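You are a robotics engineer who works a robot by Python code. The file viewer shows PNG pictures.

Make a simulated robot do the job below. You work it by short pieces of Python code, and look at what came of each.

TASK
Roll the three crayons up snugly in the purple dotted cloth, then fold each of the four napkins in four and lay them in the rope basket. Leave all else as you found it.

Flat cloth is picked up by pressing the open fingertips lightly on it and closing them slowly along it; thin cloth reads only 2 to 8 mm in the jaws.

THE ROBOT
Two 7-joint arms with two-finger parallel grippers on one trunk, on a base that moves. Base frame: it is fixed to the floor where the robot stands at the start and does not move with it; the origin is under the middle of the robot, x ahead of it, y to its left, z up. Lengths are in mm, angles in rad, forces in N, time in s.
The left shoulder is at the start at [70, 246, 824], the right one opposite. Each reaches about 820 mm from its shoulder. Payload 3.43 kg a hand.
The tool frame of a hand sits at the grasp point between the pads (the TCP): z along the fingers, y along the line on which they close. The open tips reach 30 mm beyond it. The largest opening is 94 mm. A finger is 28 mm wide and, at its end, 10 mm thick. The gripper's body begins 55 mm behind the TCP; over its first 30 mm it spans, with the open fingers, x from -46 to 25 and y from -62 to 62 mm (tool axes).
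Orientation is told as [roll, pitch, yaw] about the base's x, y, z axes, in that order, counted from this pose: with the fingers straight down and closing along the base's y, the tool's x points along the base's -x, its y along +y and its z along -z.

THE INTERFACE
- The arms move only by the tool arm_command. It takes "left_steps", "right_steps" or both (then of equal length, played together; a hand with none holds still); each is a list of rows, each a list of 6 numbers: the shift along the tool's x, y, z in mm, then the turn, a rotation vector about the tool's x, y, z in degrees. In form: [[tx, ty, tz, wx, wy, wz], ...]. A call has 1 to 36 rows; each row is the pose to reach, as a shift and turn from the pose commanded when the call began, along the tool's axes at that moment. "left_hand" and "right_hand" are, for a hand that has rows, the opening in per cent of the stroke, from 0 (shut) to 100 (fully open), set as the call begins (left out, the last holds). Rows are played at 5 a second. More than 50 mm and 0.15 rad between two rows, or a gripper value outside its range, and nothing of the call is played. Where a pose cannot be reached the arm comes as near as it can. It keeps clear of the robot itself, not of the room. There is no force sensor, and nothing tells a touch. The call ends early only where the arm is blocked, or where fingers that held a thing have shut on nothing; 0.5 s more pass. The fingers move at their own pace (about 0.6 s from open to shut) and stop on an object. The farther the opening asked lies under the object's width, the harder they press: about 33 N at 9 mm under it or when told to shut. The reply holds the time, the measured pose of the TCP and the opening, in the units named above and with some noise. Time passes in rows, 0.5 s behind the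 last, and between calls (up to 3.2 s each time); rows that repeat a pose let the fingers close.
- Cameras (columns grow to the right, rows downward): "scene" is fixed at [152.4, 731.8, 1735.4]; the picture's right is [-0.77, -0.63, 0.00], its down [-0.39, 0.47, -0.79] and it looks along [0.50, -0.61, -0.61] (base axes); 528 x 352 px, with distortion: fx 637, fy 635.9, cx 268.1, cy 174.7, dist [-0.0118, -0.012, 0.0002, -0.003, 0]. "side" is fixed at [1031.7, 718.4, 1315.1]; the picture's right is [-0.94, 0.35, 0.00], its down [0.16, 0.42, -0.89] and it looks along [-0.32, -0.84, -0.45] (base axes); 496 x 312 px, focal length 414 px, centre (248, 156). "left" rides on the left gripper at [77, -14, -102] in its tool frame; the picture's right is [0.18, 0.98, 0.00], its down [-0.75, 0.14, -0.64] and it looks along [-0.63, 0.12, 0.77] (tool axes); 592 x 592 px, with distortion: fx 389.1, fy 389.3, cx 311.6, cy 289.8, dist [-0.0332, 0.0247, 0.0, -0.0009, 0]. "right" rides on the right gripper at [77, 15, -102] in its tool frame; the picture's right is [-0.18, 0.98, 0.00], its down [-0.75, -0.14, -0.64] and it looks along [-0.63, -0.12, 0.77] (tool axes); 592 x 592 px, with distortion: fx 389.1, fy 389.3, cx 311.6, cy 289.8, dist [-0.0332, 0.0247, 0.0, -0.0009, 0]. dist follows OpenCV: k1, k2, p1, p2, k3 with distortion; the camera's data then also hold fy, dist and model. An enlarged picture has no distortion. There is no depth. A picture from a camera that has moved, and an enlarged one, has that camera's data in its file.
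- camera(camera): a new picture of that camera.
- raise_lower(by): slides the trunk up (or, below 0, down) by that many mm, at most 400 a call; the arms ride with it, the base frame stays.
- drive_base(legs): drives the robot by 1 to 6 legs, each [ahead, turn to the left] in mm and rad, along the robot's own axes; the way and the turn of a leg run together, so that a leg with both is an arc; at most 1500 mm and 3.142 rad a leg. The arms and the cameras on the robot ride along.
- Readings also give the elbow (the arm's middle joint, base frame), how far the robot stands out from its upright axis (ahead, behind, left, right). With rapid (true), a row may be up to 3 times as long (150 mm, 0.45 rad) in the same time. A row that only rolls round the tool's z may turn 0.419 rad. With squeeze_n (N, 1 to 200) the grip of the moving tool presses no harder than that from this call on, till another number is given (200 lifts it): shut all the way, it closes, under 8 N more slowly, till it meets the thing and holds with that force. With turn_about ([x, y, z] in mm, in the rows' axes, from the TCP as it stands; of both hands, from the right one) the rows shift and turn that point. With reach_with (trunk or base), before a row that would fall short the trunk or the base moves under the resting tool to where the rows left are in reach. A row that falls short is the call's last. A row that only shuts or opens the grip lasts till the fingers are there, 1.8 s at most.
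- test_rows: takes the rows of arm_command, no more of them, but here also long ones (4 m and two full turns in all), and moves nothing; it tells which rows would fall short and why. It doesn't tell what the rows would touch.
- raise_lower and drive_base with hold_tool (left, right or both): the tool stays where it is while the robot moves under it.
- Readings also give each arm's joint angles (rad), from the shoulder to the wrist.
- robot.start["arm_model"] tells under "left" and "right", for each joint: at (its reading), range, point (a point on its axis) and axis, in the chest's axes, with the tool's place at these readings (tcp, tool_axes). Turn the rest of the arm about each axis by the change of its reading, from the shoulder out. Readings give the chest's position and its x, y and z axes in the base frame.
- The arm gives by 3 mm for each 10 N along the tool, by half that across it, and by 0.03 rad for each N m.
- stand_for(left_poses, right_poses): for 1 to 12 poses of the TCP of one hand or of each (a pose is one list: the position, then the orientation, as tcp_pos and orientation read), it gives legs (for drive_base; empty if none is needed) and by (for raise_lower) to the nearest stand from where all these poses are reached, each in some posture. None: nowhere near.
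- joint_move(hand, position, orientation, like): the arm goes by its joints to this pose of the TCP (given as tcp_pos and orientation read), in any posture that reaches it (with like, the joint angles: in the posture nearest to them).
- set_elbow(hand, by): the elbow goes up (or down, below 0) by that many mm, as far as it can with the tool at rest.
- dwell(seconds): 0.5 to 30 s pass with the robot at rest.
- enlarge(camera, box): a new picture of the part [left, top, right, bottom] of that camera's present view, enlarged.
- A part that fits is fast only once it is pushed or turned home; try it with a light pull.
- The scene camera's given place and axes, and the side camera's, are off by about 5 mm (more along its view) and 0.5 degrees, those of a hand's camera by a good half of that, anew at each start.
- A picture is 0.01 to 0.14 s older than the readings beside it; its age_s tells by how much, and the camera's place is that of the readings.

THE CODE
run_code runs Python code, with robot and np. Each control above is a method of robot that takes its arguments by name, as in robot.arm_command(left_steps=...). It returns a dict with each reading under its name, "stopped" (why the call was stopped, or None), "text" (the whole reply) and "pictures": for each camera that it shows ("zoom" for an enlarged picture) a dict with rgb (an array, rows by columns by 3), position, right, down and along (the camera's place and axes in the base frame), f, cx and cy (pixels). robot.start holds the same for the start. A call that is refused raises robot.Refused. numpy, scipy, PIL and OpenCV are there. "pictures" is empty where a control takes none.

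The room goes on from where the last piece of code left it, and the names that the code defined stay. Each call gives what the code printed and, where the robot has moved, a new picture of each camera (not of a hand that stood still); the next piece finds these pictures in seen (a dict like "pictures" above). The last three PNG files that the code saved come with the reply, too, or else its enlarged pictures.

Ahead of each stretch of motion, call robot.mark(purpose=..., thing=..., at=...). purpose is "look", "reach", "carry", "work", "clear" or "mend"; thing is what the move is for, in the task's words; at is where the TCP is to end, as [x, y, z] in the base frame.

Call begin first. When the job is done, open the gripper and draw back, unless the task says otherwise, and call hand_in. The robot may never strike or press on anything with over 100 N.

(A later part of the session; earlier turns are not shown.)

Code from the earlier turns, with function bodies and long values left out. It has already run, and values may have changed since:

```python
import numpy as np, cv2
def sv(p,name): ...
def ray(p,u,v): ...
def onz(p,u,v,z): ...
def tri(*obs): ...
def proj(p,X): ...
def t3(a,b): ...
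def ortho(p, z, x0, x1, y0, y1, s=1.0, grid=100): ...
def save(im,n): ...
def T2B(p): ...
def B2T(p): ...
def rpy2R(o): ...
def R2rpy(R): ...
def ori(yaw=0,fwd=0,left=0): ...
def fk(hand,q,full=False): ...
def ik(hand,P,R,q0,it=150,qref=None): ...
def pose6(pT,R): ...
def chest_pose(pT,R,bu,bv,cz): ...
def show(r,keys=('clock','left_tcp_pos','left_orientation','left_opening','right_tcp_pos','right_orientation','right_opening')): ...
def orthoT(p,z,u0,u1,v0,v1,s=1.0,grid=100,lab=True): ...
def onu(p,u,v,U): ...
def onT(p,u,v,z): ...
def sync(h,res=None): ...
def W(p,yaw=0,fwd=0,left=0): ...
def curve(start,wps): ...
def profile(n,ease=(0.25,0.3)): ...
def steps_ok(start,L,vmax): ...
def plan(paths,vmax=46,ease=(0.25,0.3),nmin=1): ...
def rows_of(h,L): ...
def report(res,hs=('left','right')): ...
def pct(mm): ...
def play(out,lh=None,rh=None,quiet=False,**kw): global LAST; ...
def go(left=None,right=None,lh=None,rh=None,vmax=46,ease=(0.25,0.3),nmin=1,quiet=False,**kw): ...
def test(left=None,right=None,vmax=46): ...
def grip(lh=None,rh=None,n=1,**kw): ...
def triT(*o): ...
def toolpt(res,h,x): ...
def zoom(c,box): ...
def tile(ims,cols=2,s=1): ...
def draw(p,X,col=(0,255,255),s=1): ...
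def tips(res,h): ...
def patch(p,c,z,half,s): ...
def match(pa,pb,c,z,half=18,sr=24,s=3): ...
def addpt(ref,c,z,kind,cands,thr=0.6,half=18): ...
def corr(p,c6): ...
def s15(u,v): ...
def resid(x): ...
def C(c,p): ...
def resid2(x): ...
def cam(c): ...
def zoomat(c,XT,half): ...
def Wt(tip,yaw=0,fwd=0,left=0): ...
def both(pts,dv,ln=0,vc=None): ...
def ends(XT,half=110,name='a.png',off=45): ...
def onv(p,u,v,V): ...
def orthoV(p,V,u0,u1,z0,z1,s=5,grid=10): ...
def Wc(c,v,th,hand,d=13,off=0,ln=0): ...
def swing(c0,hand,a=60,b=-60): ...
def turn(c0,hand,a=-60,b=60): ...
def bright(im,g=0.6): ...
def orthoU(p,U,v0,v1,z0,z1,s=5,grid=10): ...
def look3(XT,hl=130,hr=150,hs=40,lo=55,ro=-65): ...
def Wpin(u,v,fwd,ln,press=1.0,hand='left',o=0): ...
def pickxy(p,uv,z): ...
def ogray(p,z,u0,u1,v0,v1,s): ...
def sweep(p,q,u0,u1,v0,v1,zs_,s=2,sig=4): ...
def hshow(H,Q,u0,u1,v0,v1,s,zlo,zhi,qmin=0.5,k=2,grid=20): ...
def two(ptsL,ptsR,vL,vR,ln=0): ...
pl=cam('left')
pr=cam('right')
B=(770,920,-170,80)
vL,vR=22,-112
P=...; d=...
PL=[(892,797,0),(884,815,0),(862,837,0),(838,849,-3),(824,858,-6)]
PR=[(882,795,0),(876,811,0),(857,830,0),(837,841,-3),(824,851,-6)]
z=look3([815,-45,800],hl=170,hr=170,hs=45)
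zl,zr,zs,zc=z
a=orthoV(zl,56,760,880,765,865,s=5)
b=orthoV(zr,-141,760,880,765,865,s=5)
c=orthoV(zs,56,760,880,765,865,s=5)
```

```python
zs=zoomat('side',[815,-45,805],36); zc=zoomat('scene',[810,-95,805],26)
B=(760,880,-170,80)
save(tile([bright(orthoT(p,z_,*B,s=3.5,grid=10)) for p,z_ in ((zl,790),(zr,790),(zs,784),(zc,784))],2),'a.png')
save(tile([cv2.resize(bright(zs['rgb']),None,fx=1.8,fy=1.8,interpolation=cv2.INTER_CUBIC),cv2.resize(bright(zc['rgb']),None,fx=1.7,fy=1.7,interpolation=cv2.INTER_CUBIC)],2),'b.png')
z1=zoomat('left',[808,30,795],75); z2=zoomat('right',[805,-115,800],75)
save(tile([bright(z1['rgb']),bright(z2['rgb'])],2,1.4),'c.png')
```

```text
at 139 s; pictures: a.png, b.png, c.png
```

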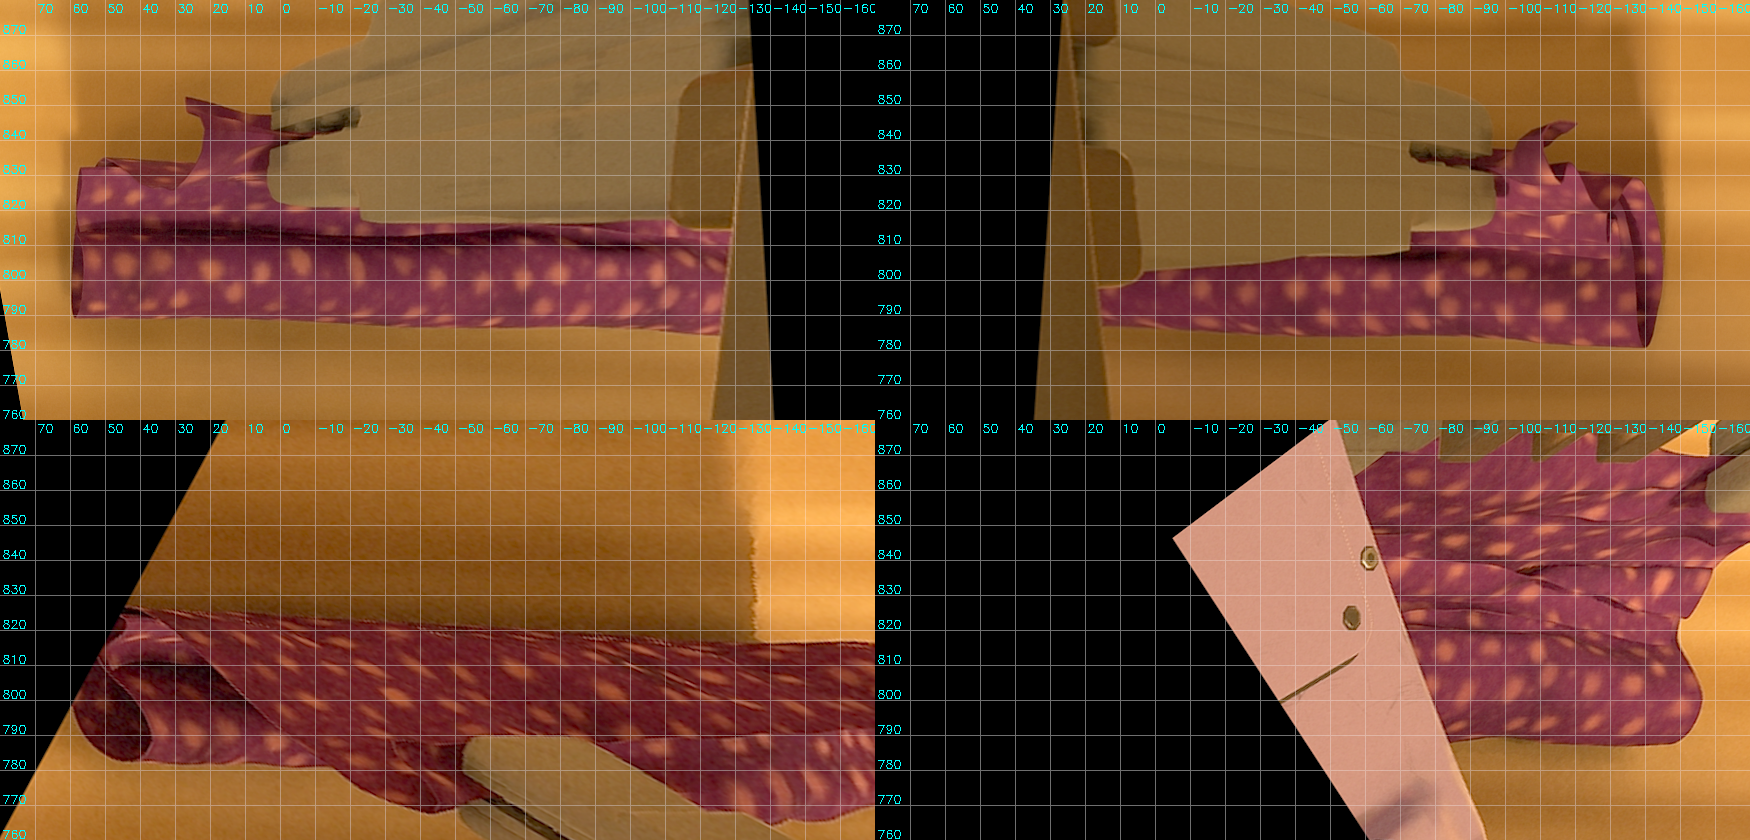

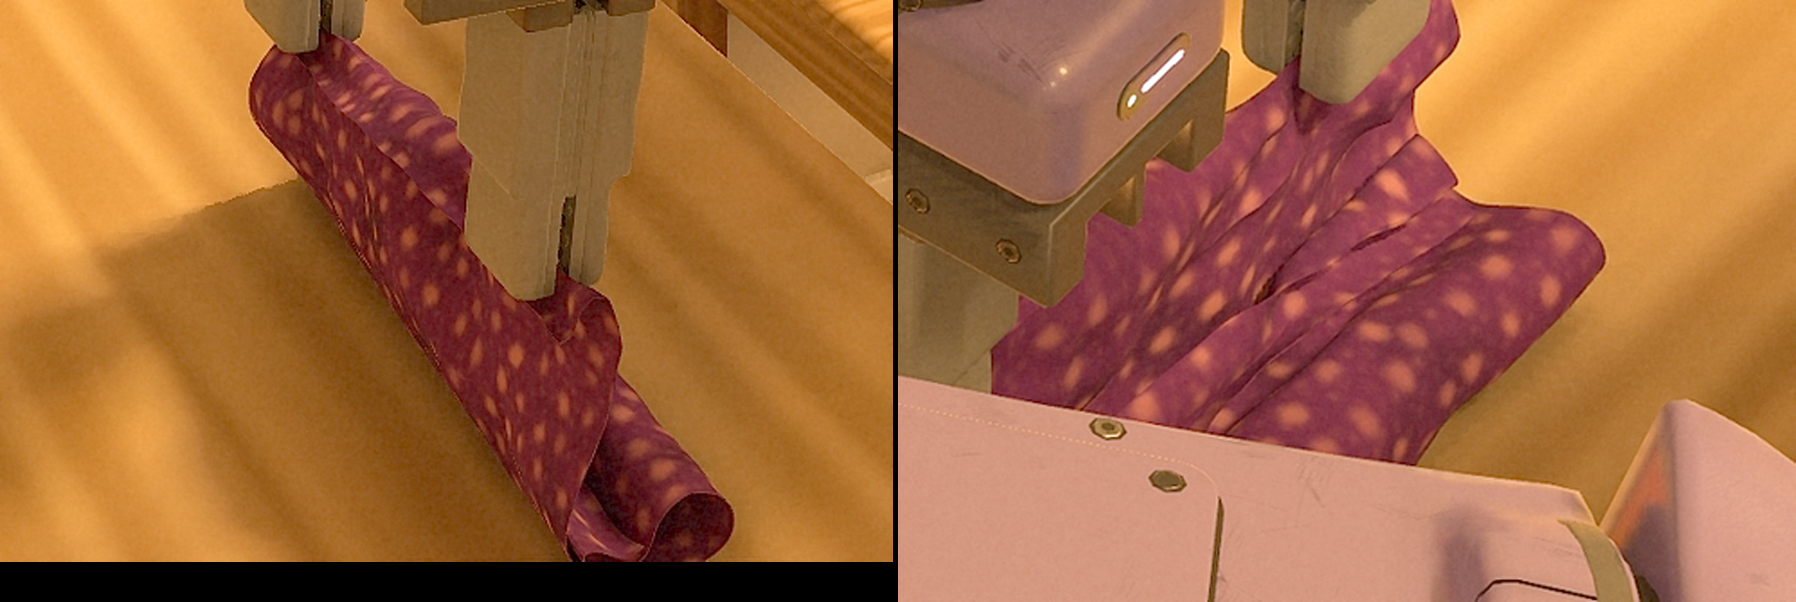

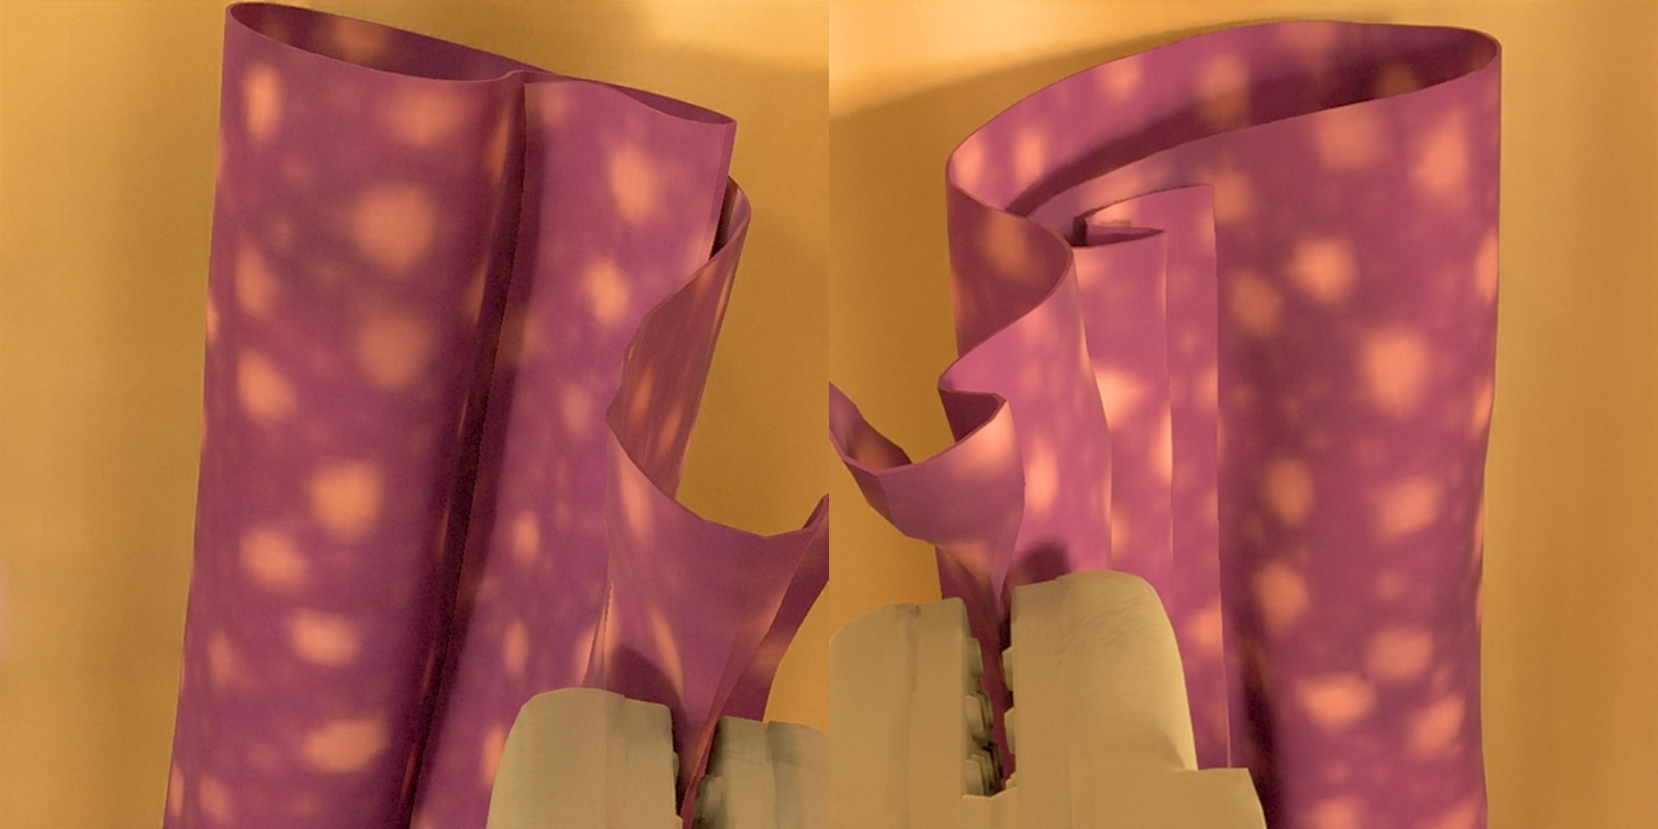

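```python
PL=[(816,864,-7),(806,868,-9)]
PR=[(815,856,-7),(804,860,-9)]
r=go(**two(PL,PR,vL,vR),vmax=6)
def rollview(uc,zc_=800):
    z1=zoomat('left',[uc,25,zc_],110); z2=zoomat('right',[uc,-110,zc_],110); zs=zoomat('side',[uc,-30,zc_+5],38); zc=zoomat('scene',[uc,-75,zc_+5],36)
    save(tile([bright(z1['rgb']),bright(z2['rgb']),cv2.resize(bright(zs['rgb']),None,fx=1.7,fy=1.7,interpolation=cv2.INTER_CUBIC),cv2.resize(bright(zc['rgb']),None,fx=1.6,fy=1.6,interpolation=cv2.INTER_CUBIC)],2),'a.png')
    pl=cam('left'); pr=cam('right'); B=(uc-50,uc+50,-170,80)
    save(tile([bright(orthoT(p,z_,*B,s=3.5,grid=10)) for p,z_ in ((pl,790),(pr,790),(zs,784),(zc,784))]+[orthoV(zs,57,uc-60,uc+60,770,828,s=6),orthoV(z2,-141,uc-60,uc+60,770,828,s=6)],2),'b.png')
    return z1,z2,zs,zc
z=rollview(800)
```

```text
left T [801.8  21.5 897.7] err [ 0.5 -0.5  0.1] rot [ 0.1  0.2 -0.2] open 1.9 q [ 1.96  0.64  1.21  2.23 -1.11 -1.52  0.43] elb [ 724.  342. 1174.]
right T [ 799.2 -112.1  889.7] err [-0.1 -0.1  0.1] rot [-0.1  0.3  0.2] open 1.9 q [ 1.74  0.61  1.38  2.19 -1.14 -1.7   0.54] elb [ 740. -443. 1127.]
t 140.5 chest z 1089.8
at 141 s; pictures: scene, right, left, side, a.png, b.png
```

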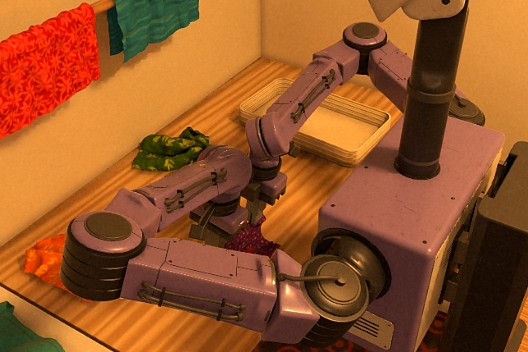

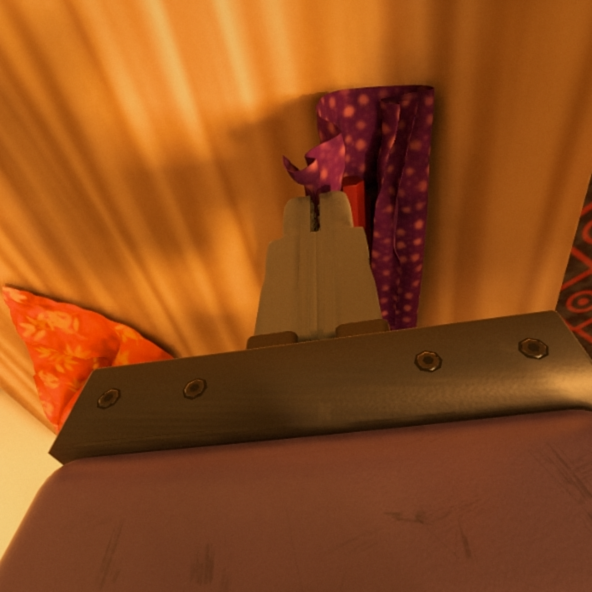

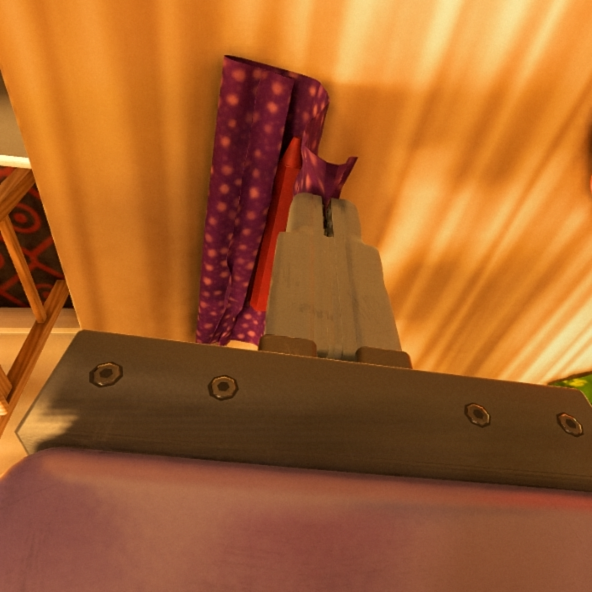

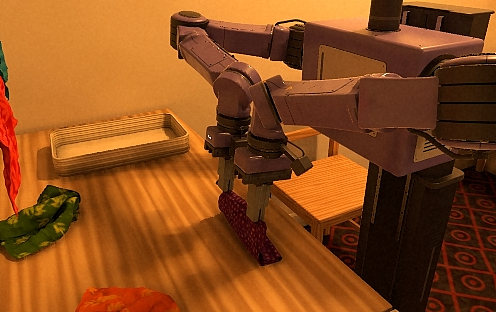

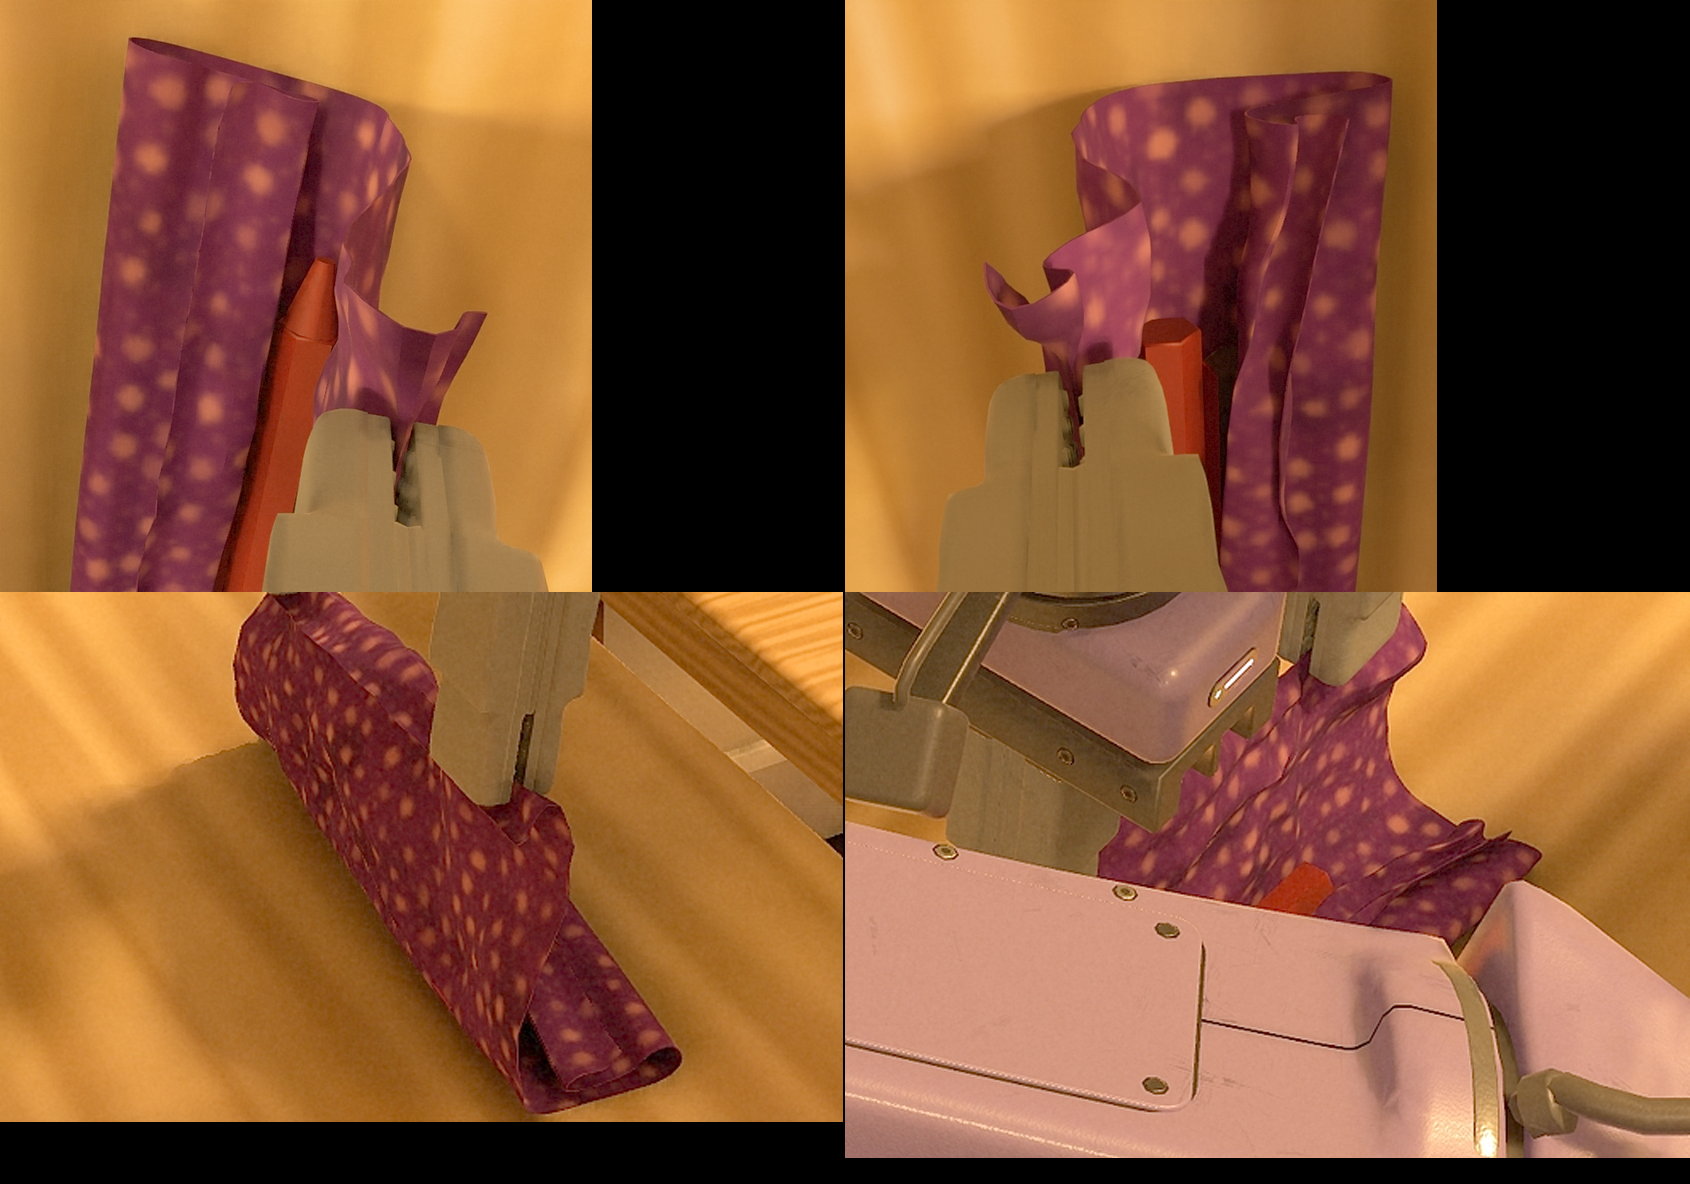

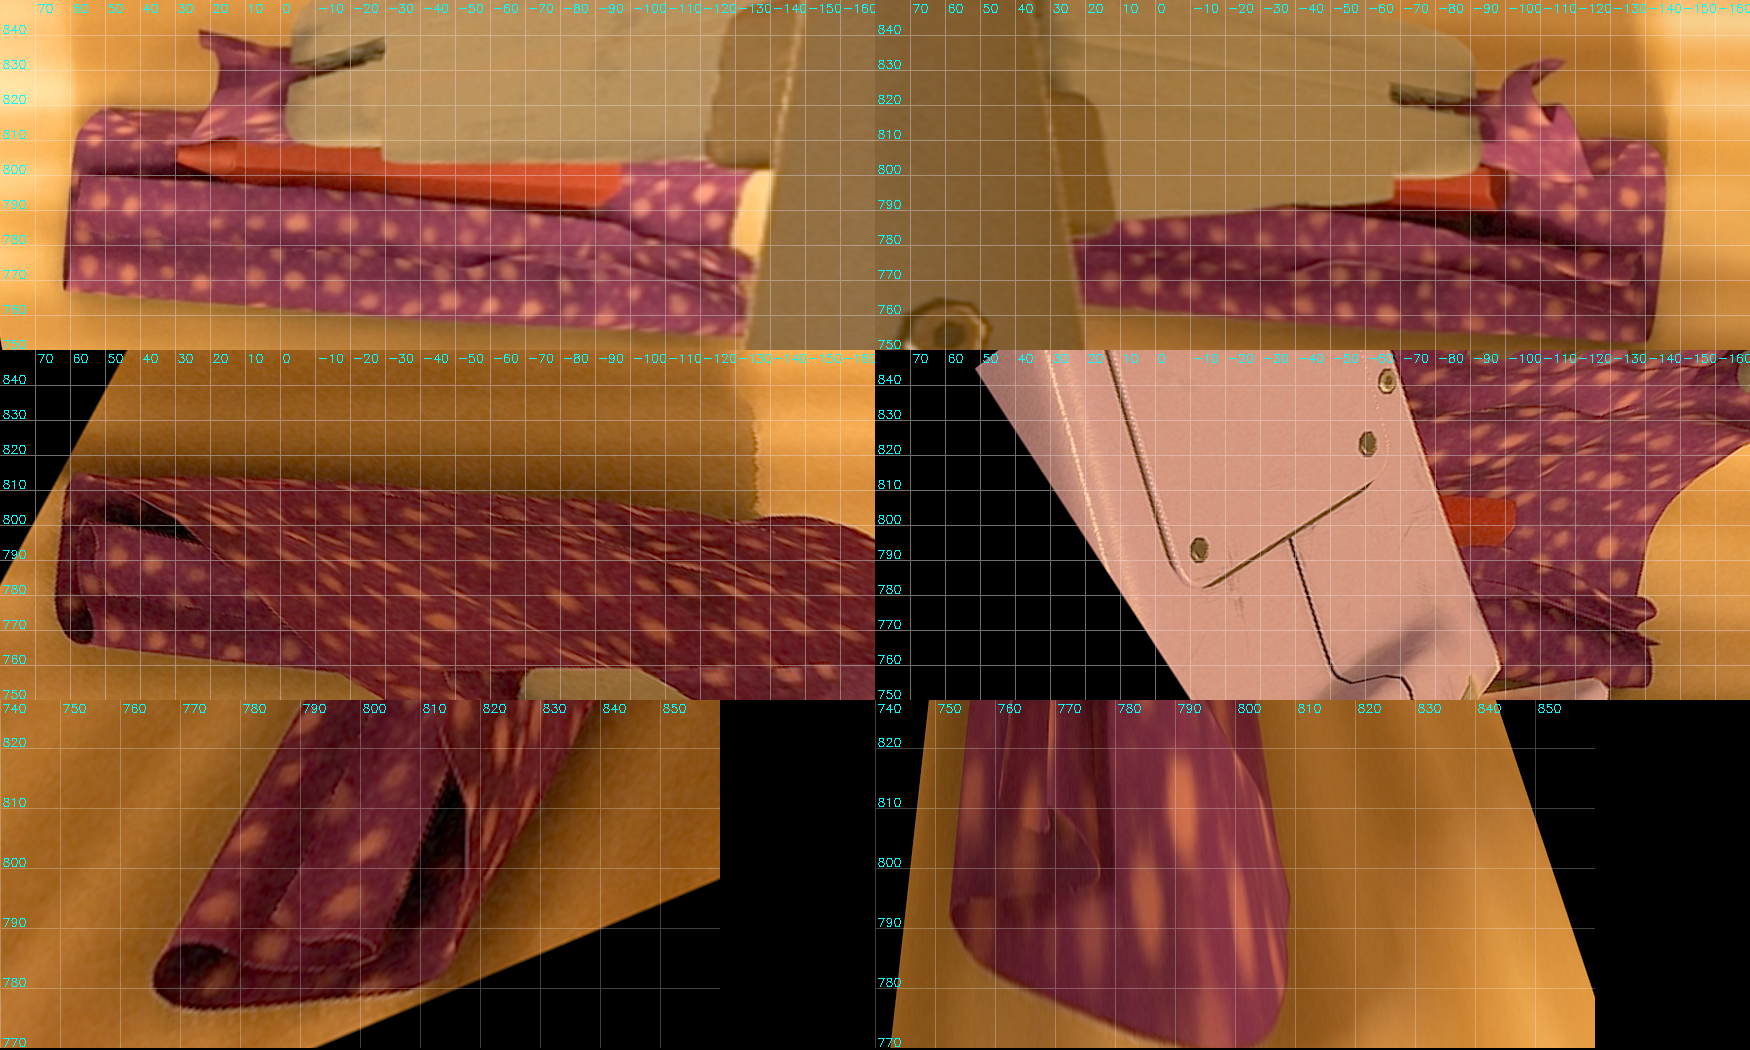

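```python
PL=[(790,867,-9),(775,864,-9),(764,871,-9),(752,878,-9)]
PR=[(789,859,-9),(775,856,-9),(763,863,-9),(752,871,-9)]
d=two(PL,PR,vL,vR); t=test(d['left'],d['right'],vmax=8)
z1=zoomat('left',[785,0,790],70); z2=zoomat('right',[782,-95,790],70)
save(tile([bright(z1['rgb'],0.55),bright(z2['rgb'],0.55)],2,1.4),'c.png')
```

```text
10 rows: every row is in reach
at 141 s; pictures: scene, side, c.png
```

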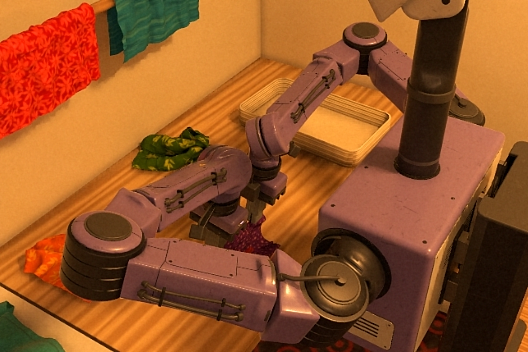

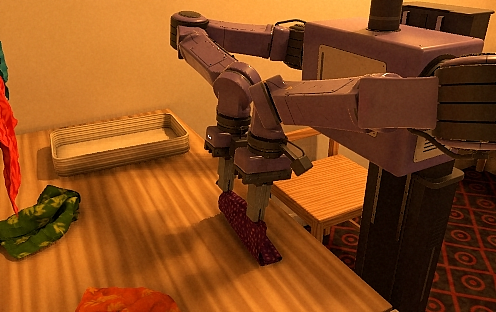

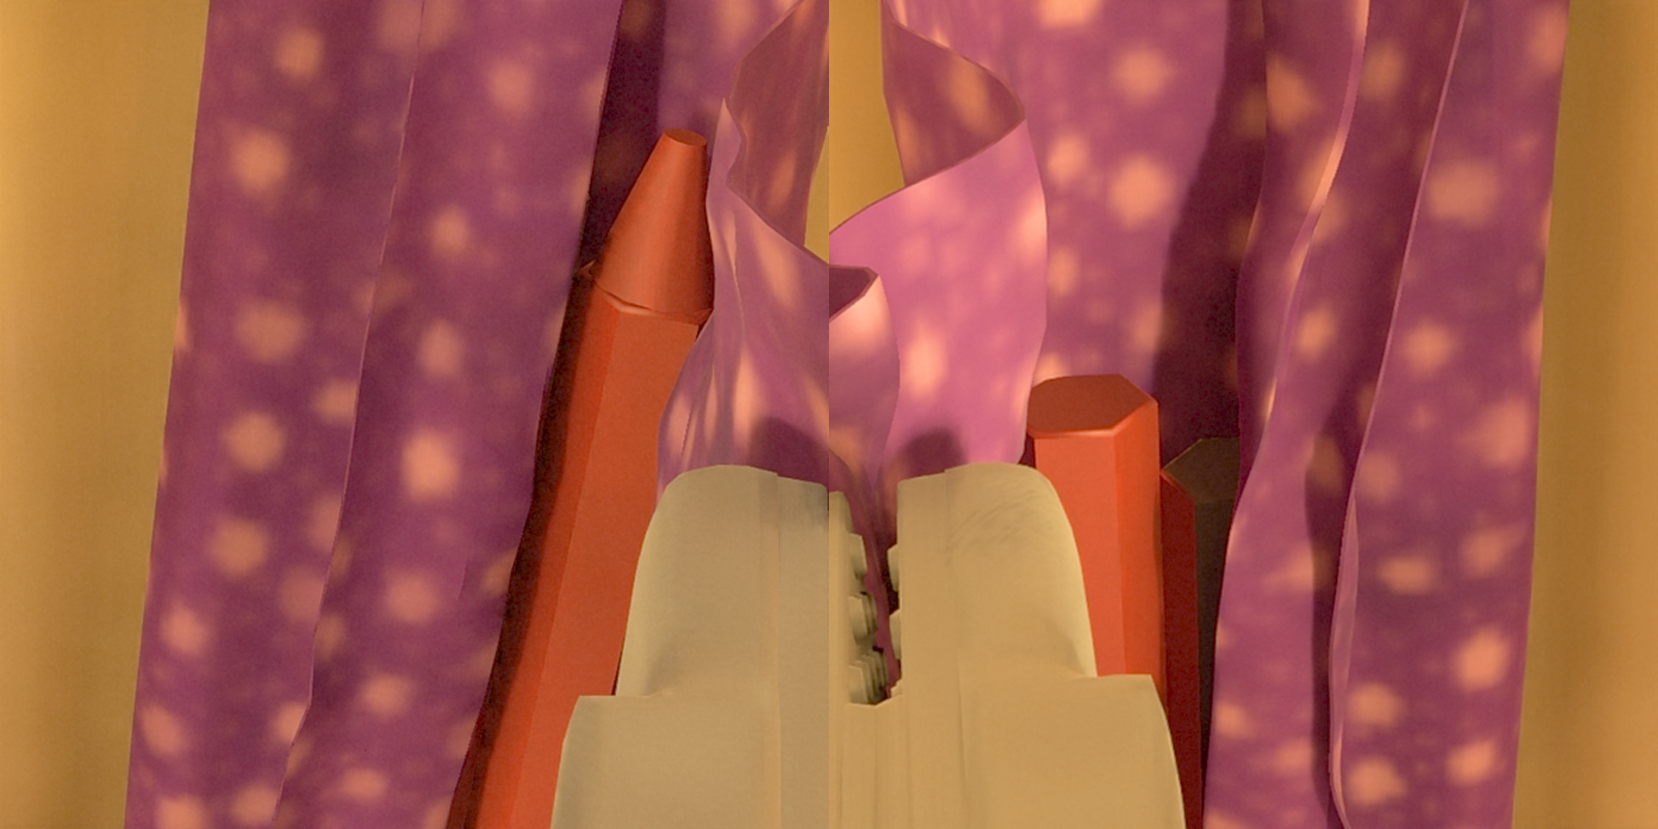

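```python
r=go(**two(PL[:3],PR[:3],vL,vR),vmax=7)
z=rollview(780)
```

```text
left T [760.   22.3 900.6] err [ 0.7  0.3 -0. ] rot [ 0.1  0.2 -0.2] open 1.9 q [ 2.    0.65  1.21  2.36 -1.1  -1.52  0.54] elb [ 719.  344. 1183.]
right T [ 758.8 -112.   892.9] err [ 0.4 -0.   0.3] rot [-0.   0.3  0.2] open 1.9 q [ 1.78  0.61  1.37  2.32 -1.13 -1.7   0.65] elb [ 738. -443. 1136.]
t 143.1 chest z 1089.6
at 143 s; pictures: scene, right, left, side, a.png, b.png
```

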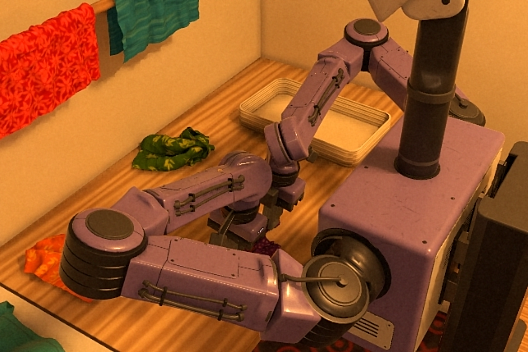

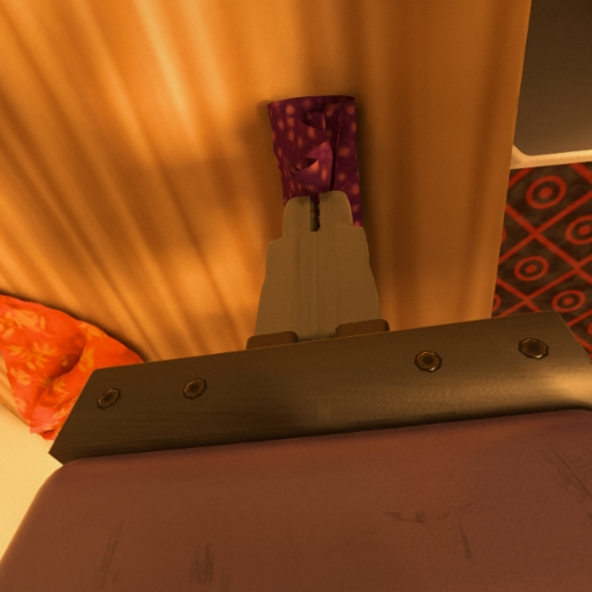

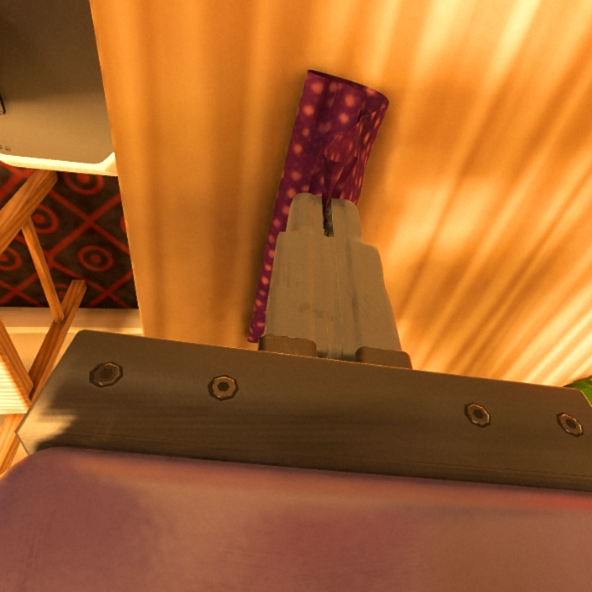

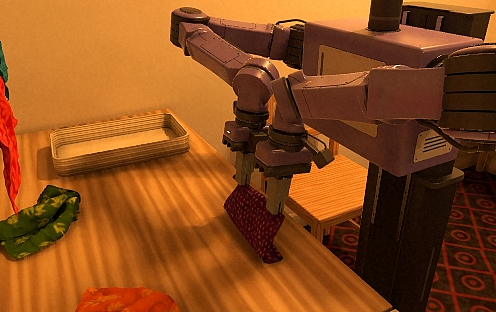

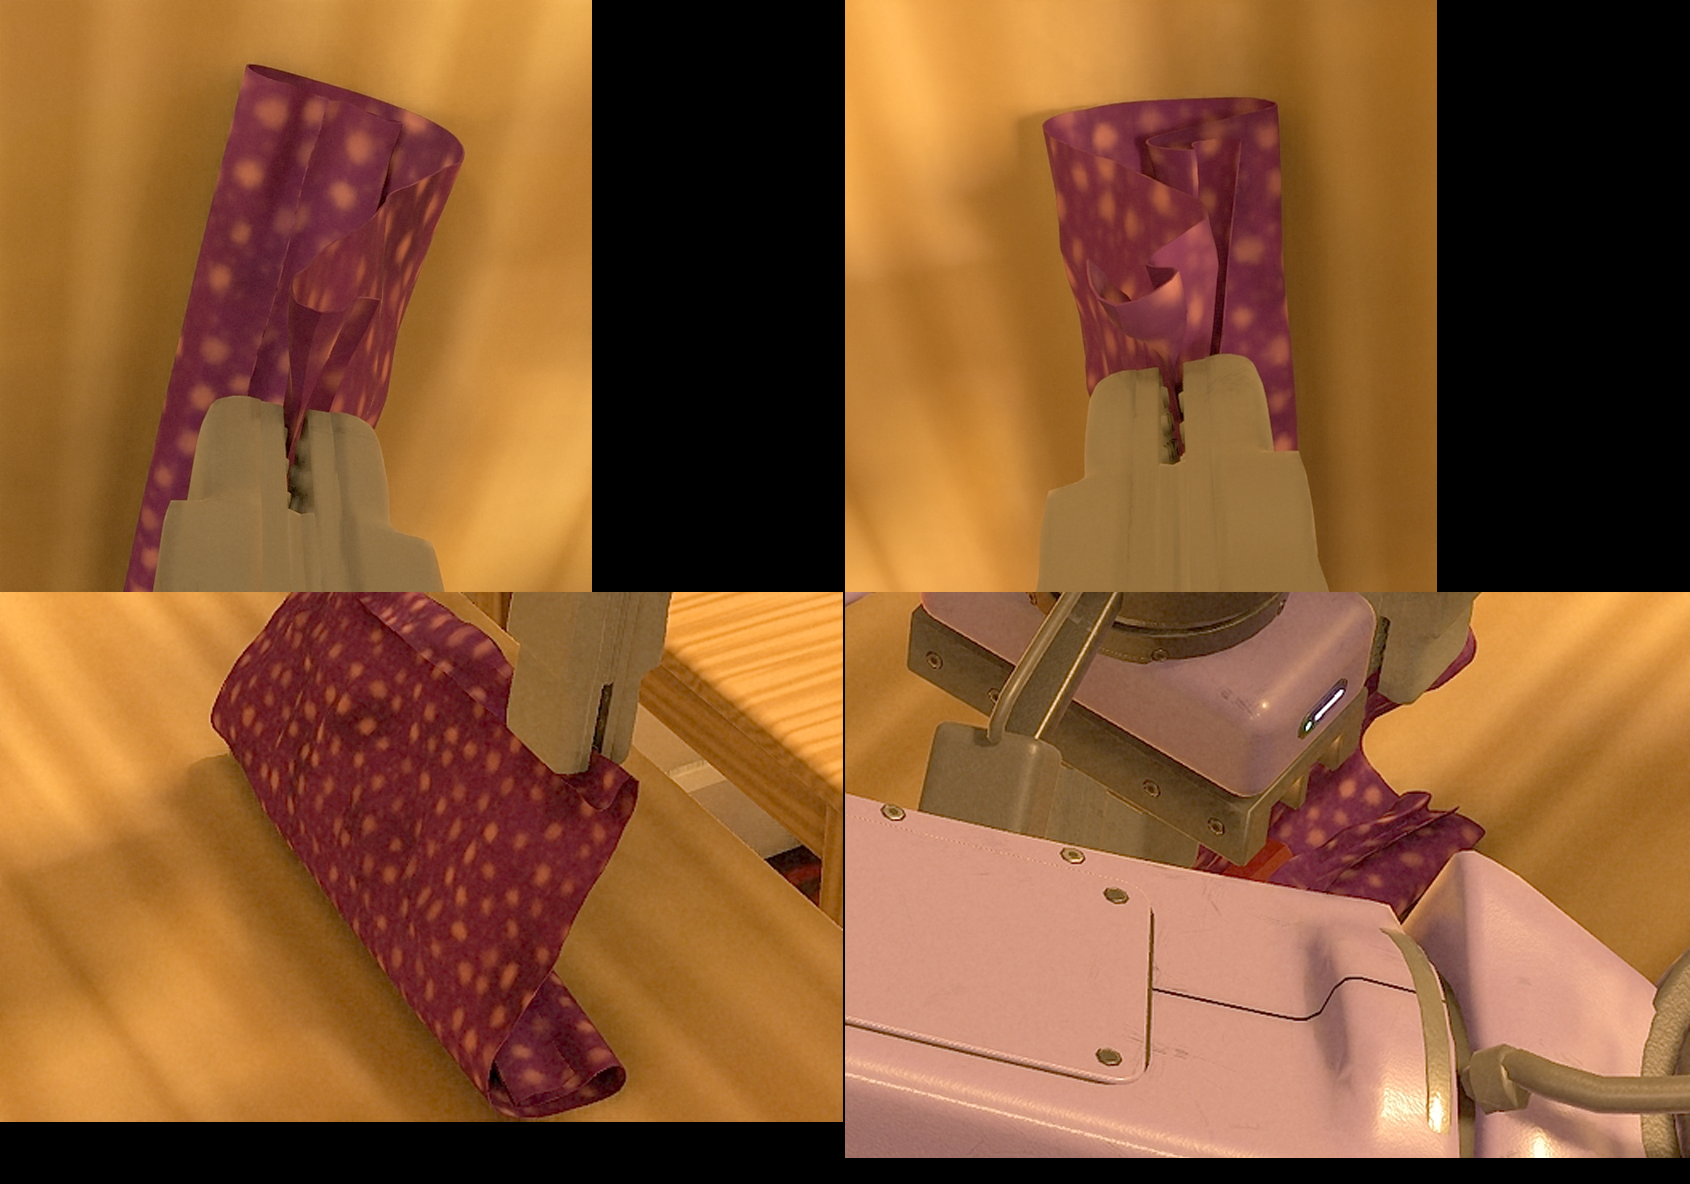

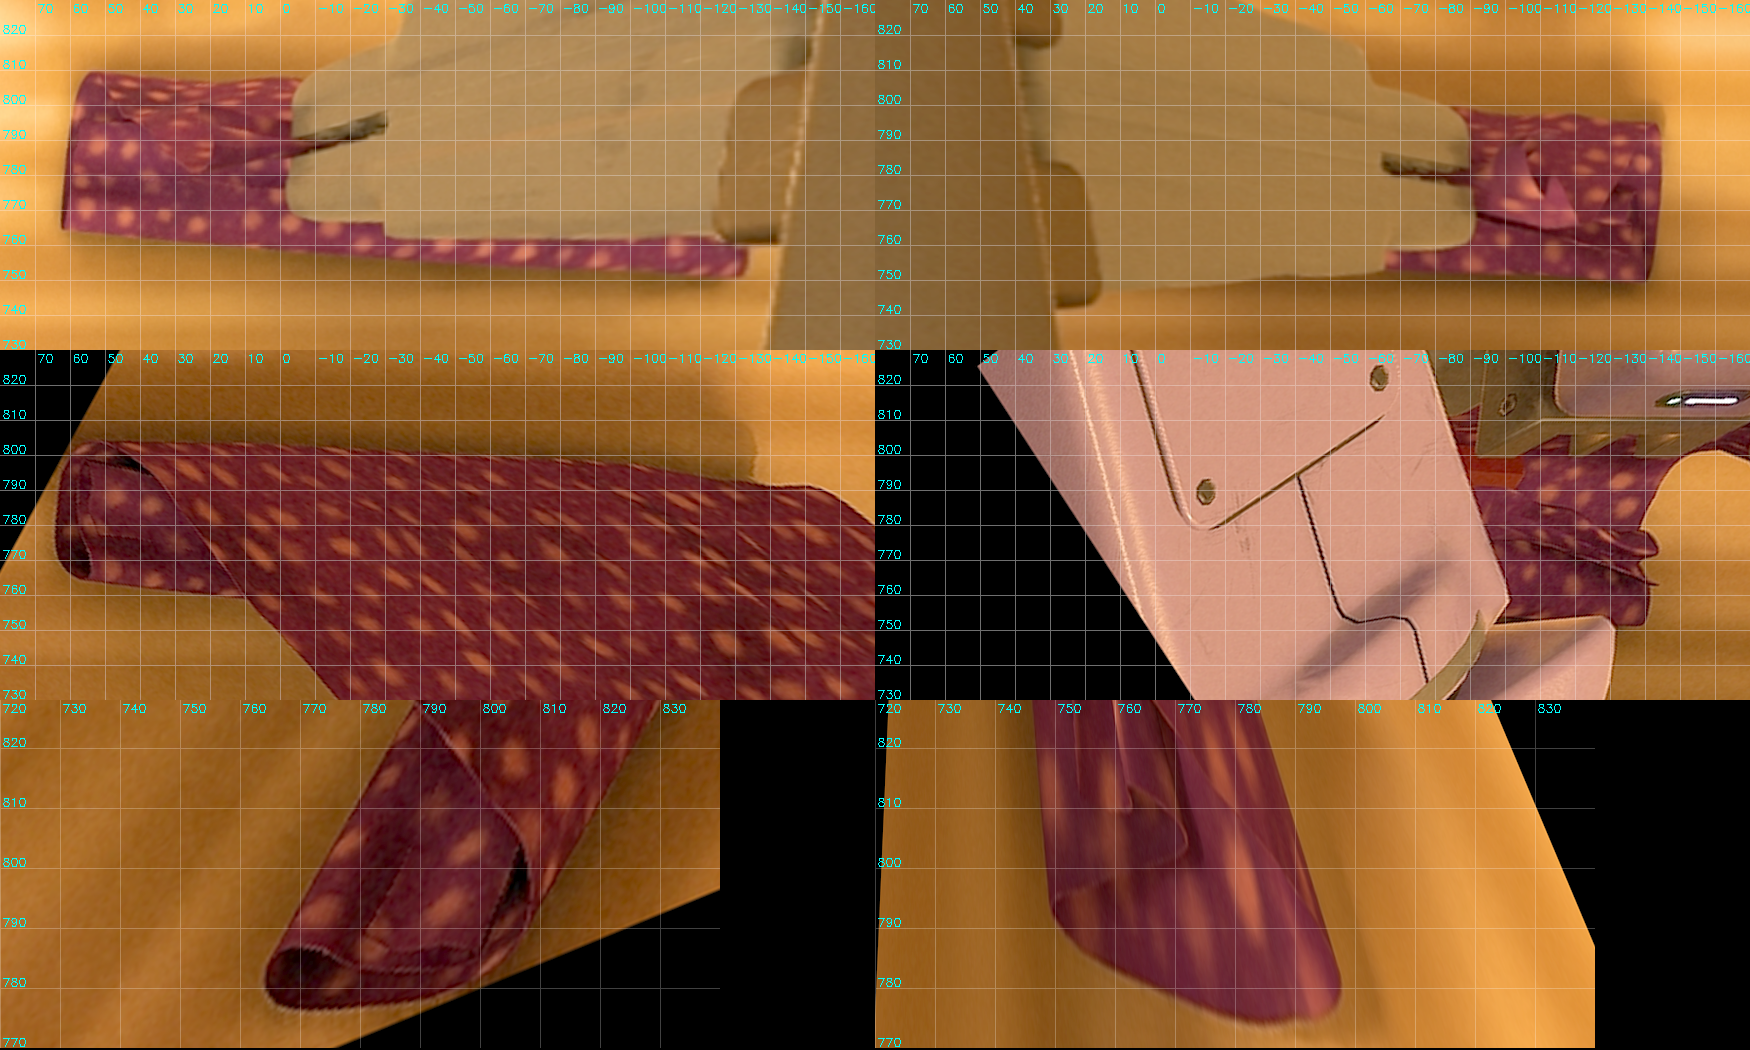

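```python
PL=[(778,882,-9),(794,890,-9)]
PR=[(774,873,-9),(787,880.5,-9)]
r=go(**two(PL,PR,vL,vR),vmax=6)
z=rollview(782)
```

```text
left T [789.8  21.5 919.6] err [ 0.5 -0.5 -0. ] rot [ 0.1  0.2 -0.2] open 1.9 q [ 2.01  0.66  1.24  2.26 -1.03 -1.56  0.45] elb [ 717.  345. 1185.]
right T [ 782.3 -112.5  910.4] err [-0.  -0.5  0.3] rot [-0.   0.3  0.2] open 1.9 q [ 1.81  0.61  1.4   2.25 -1.07 -1.72  0.58] elb [ 735. -445. 1144.]
t 145.3 chest z 1088.8
at 145 s; pictures: scene, right, left, side, a.png, b.png
```

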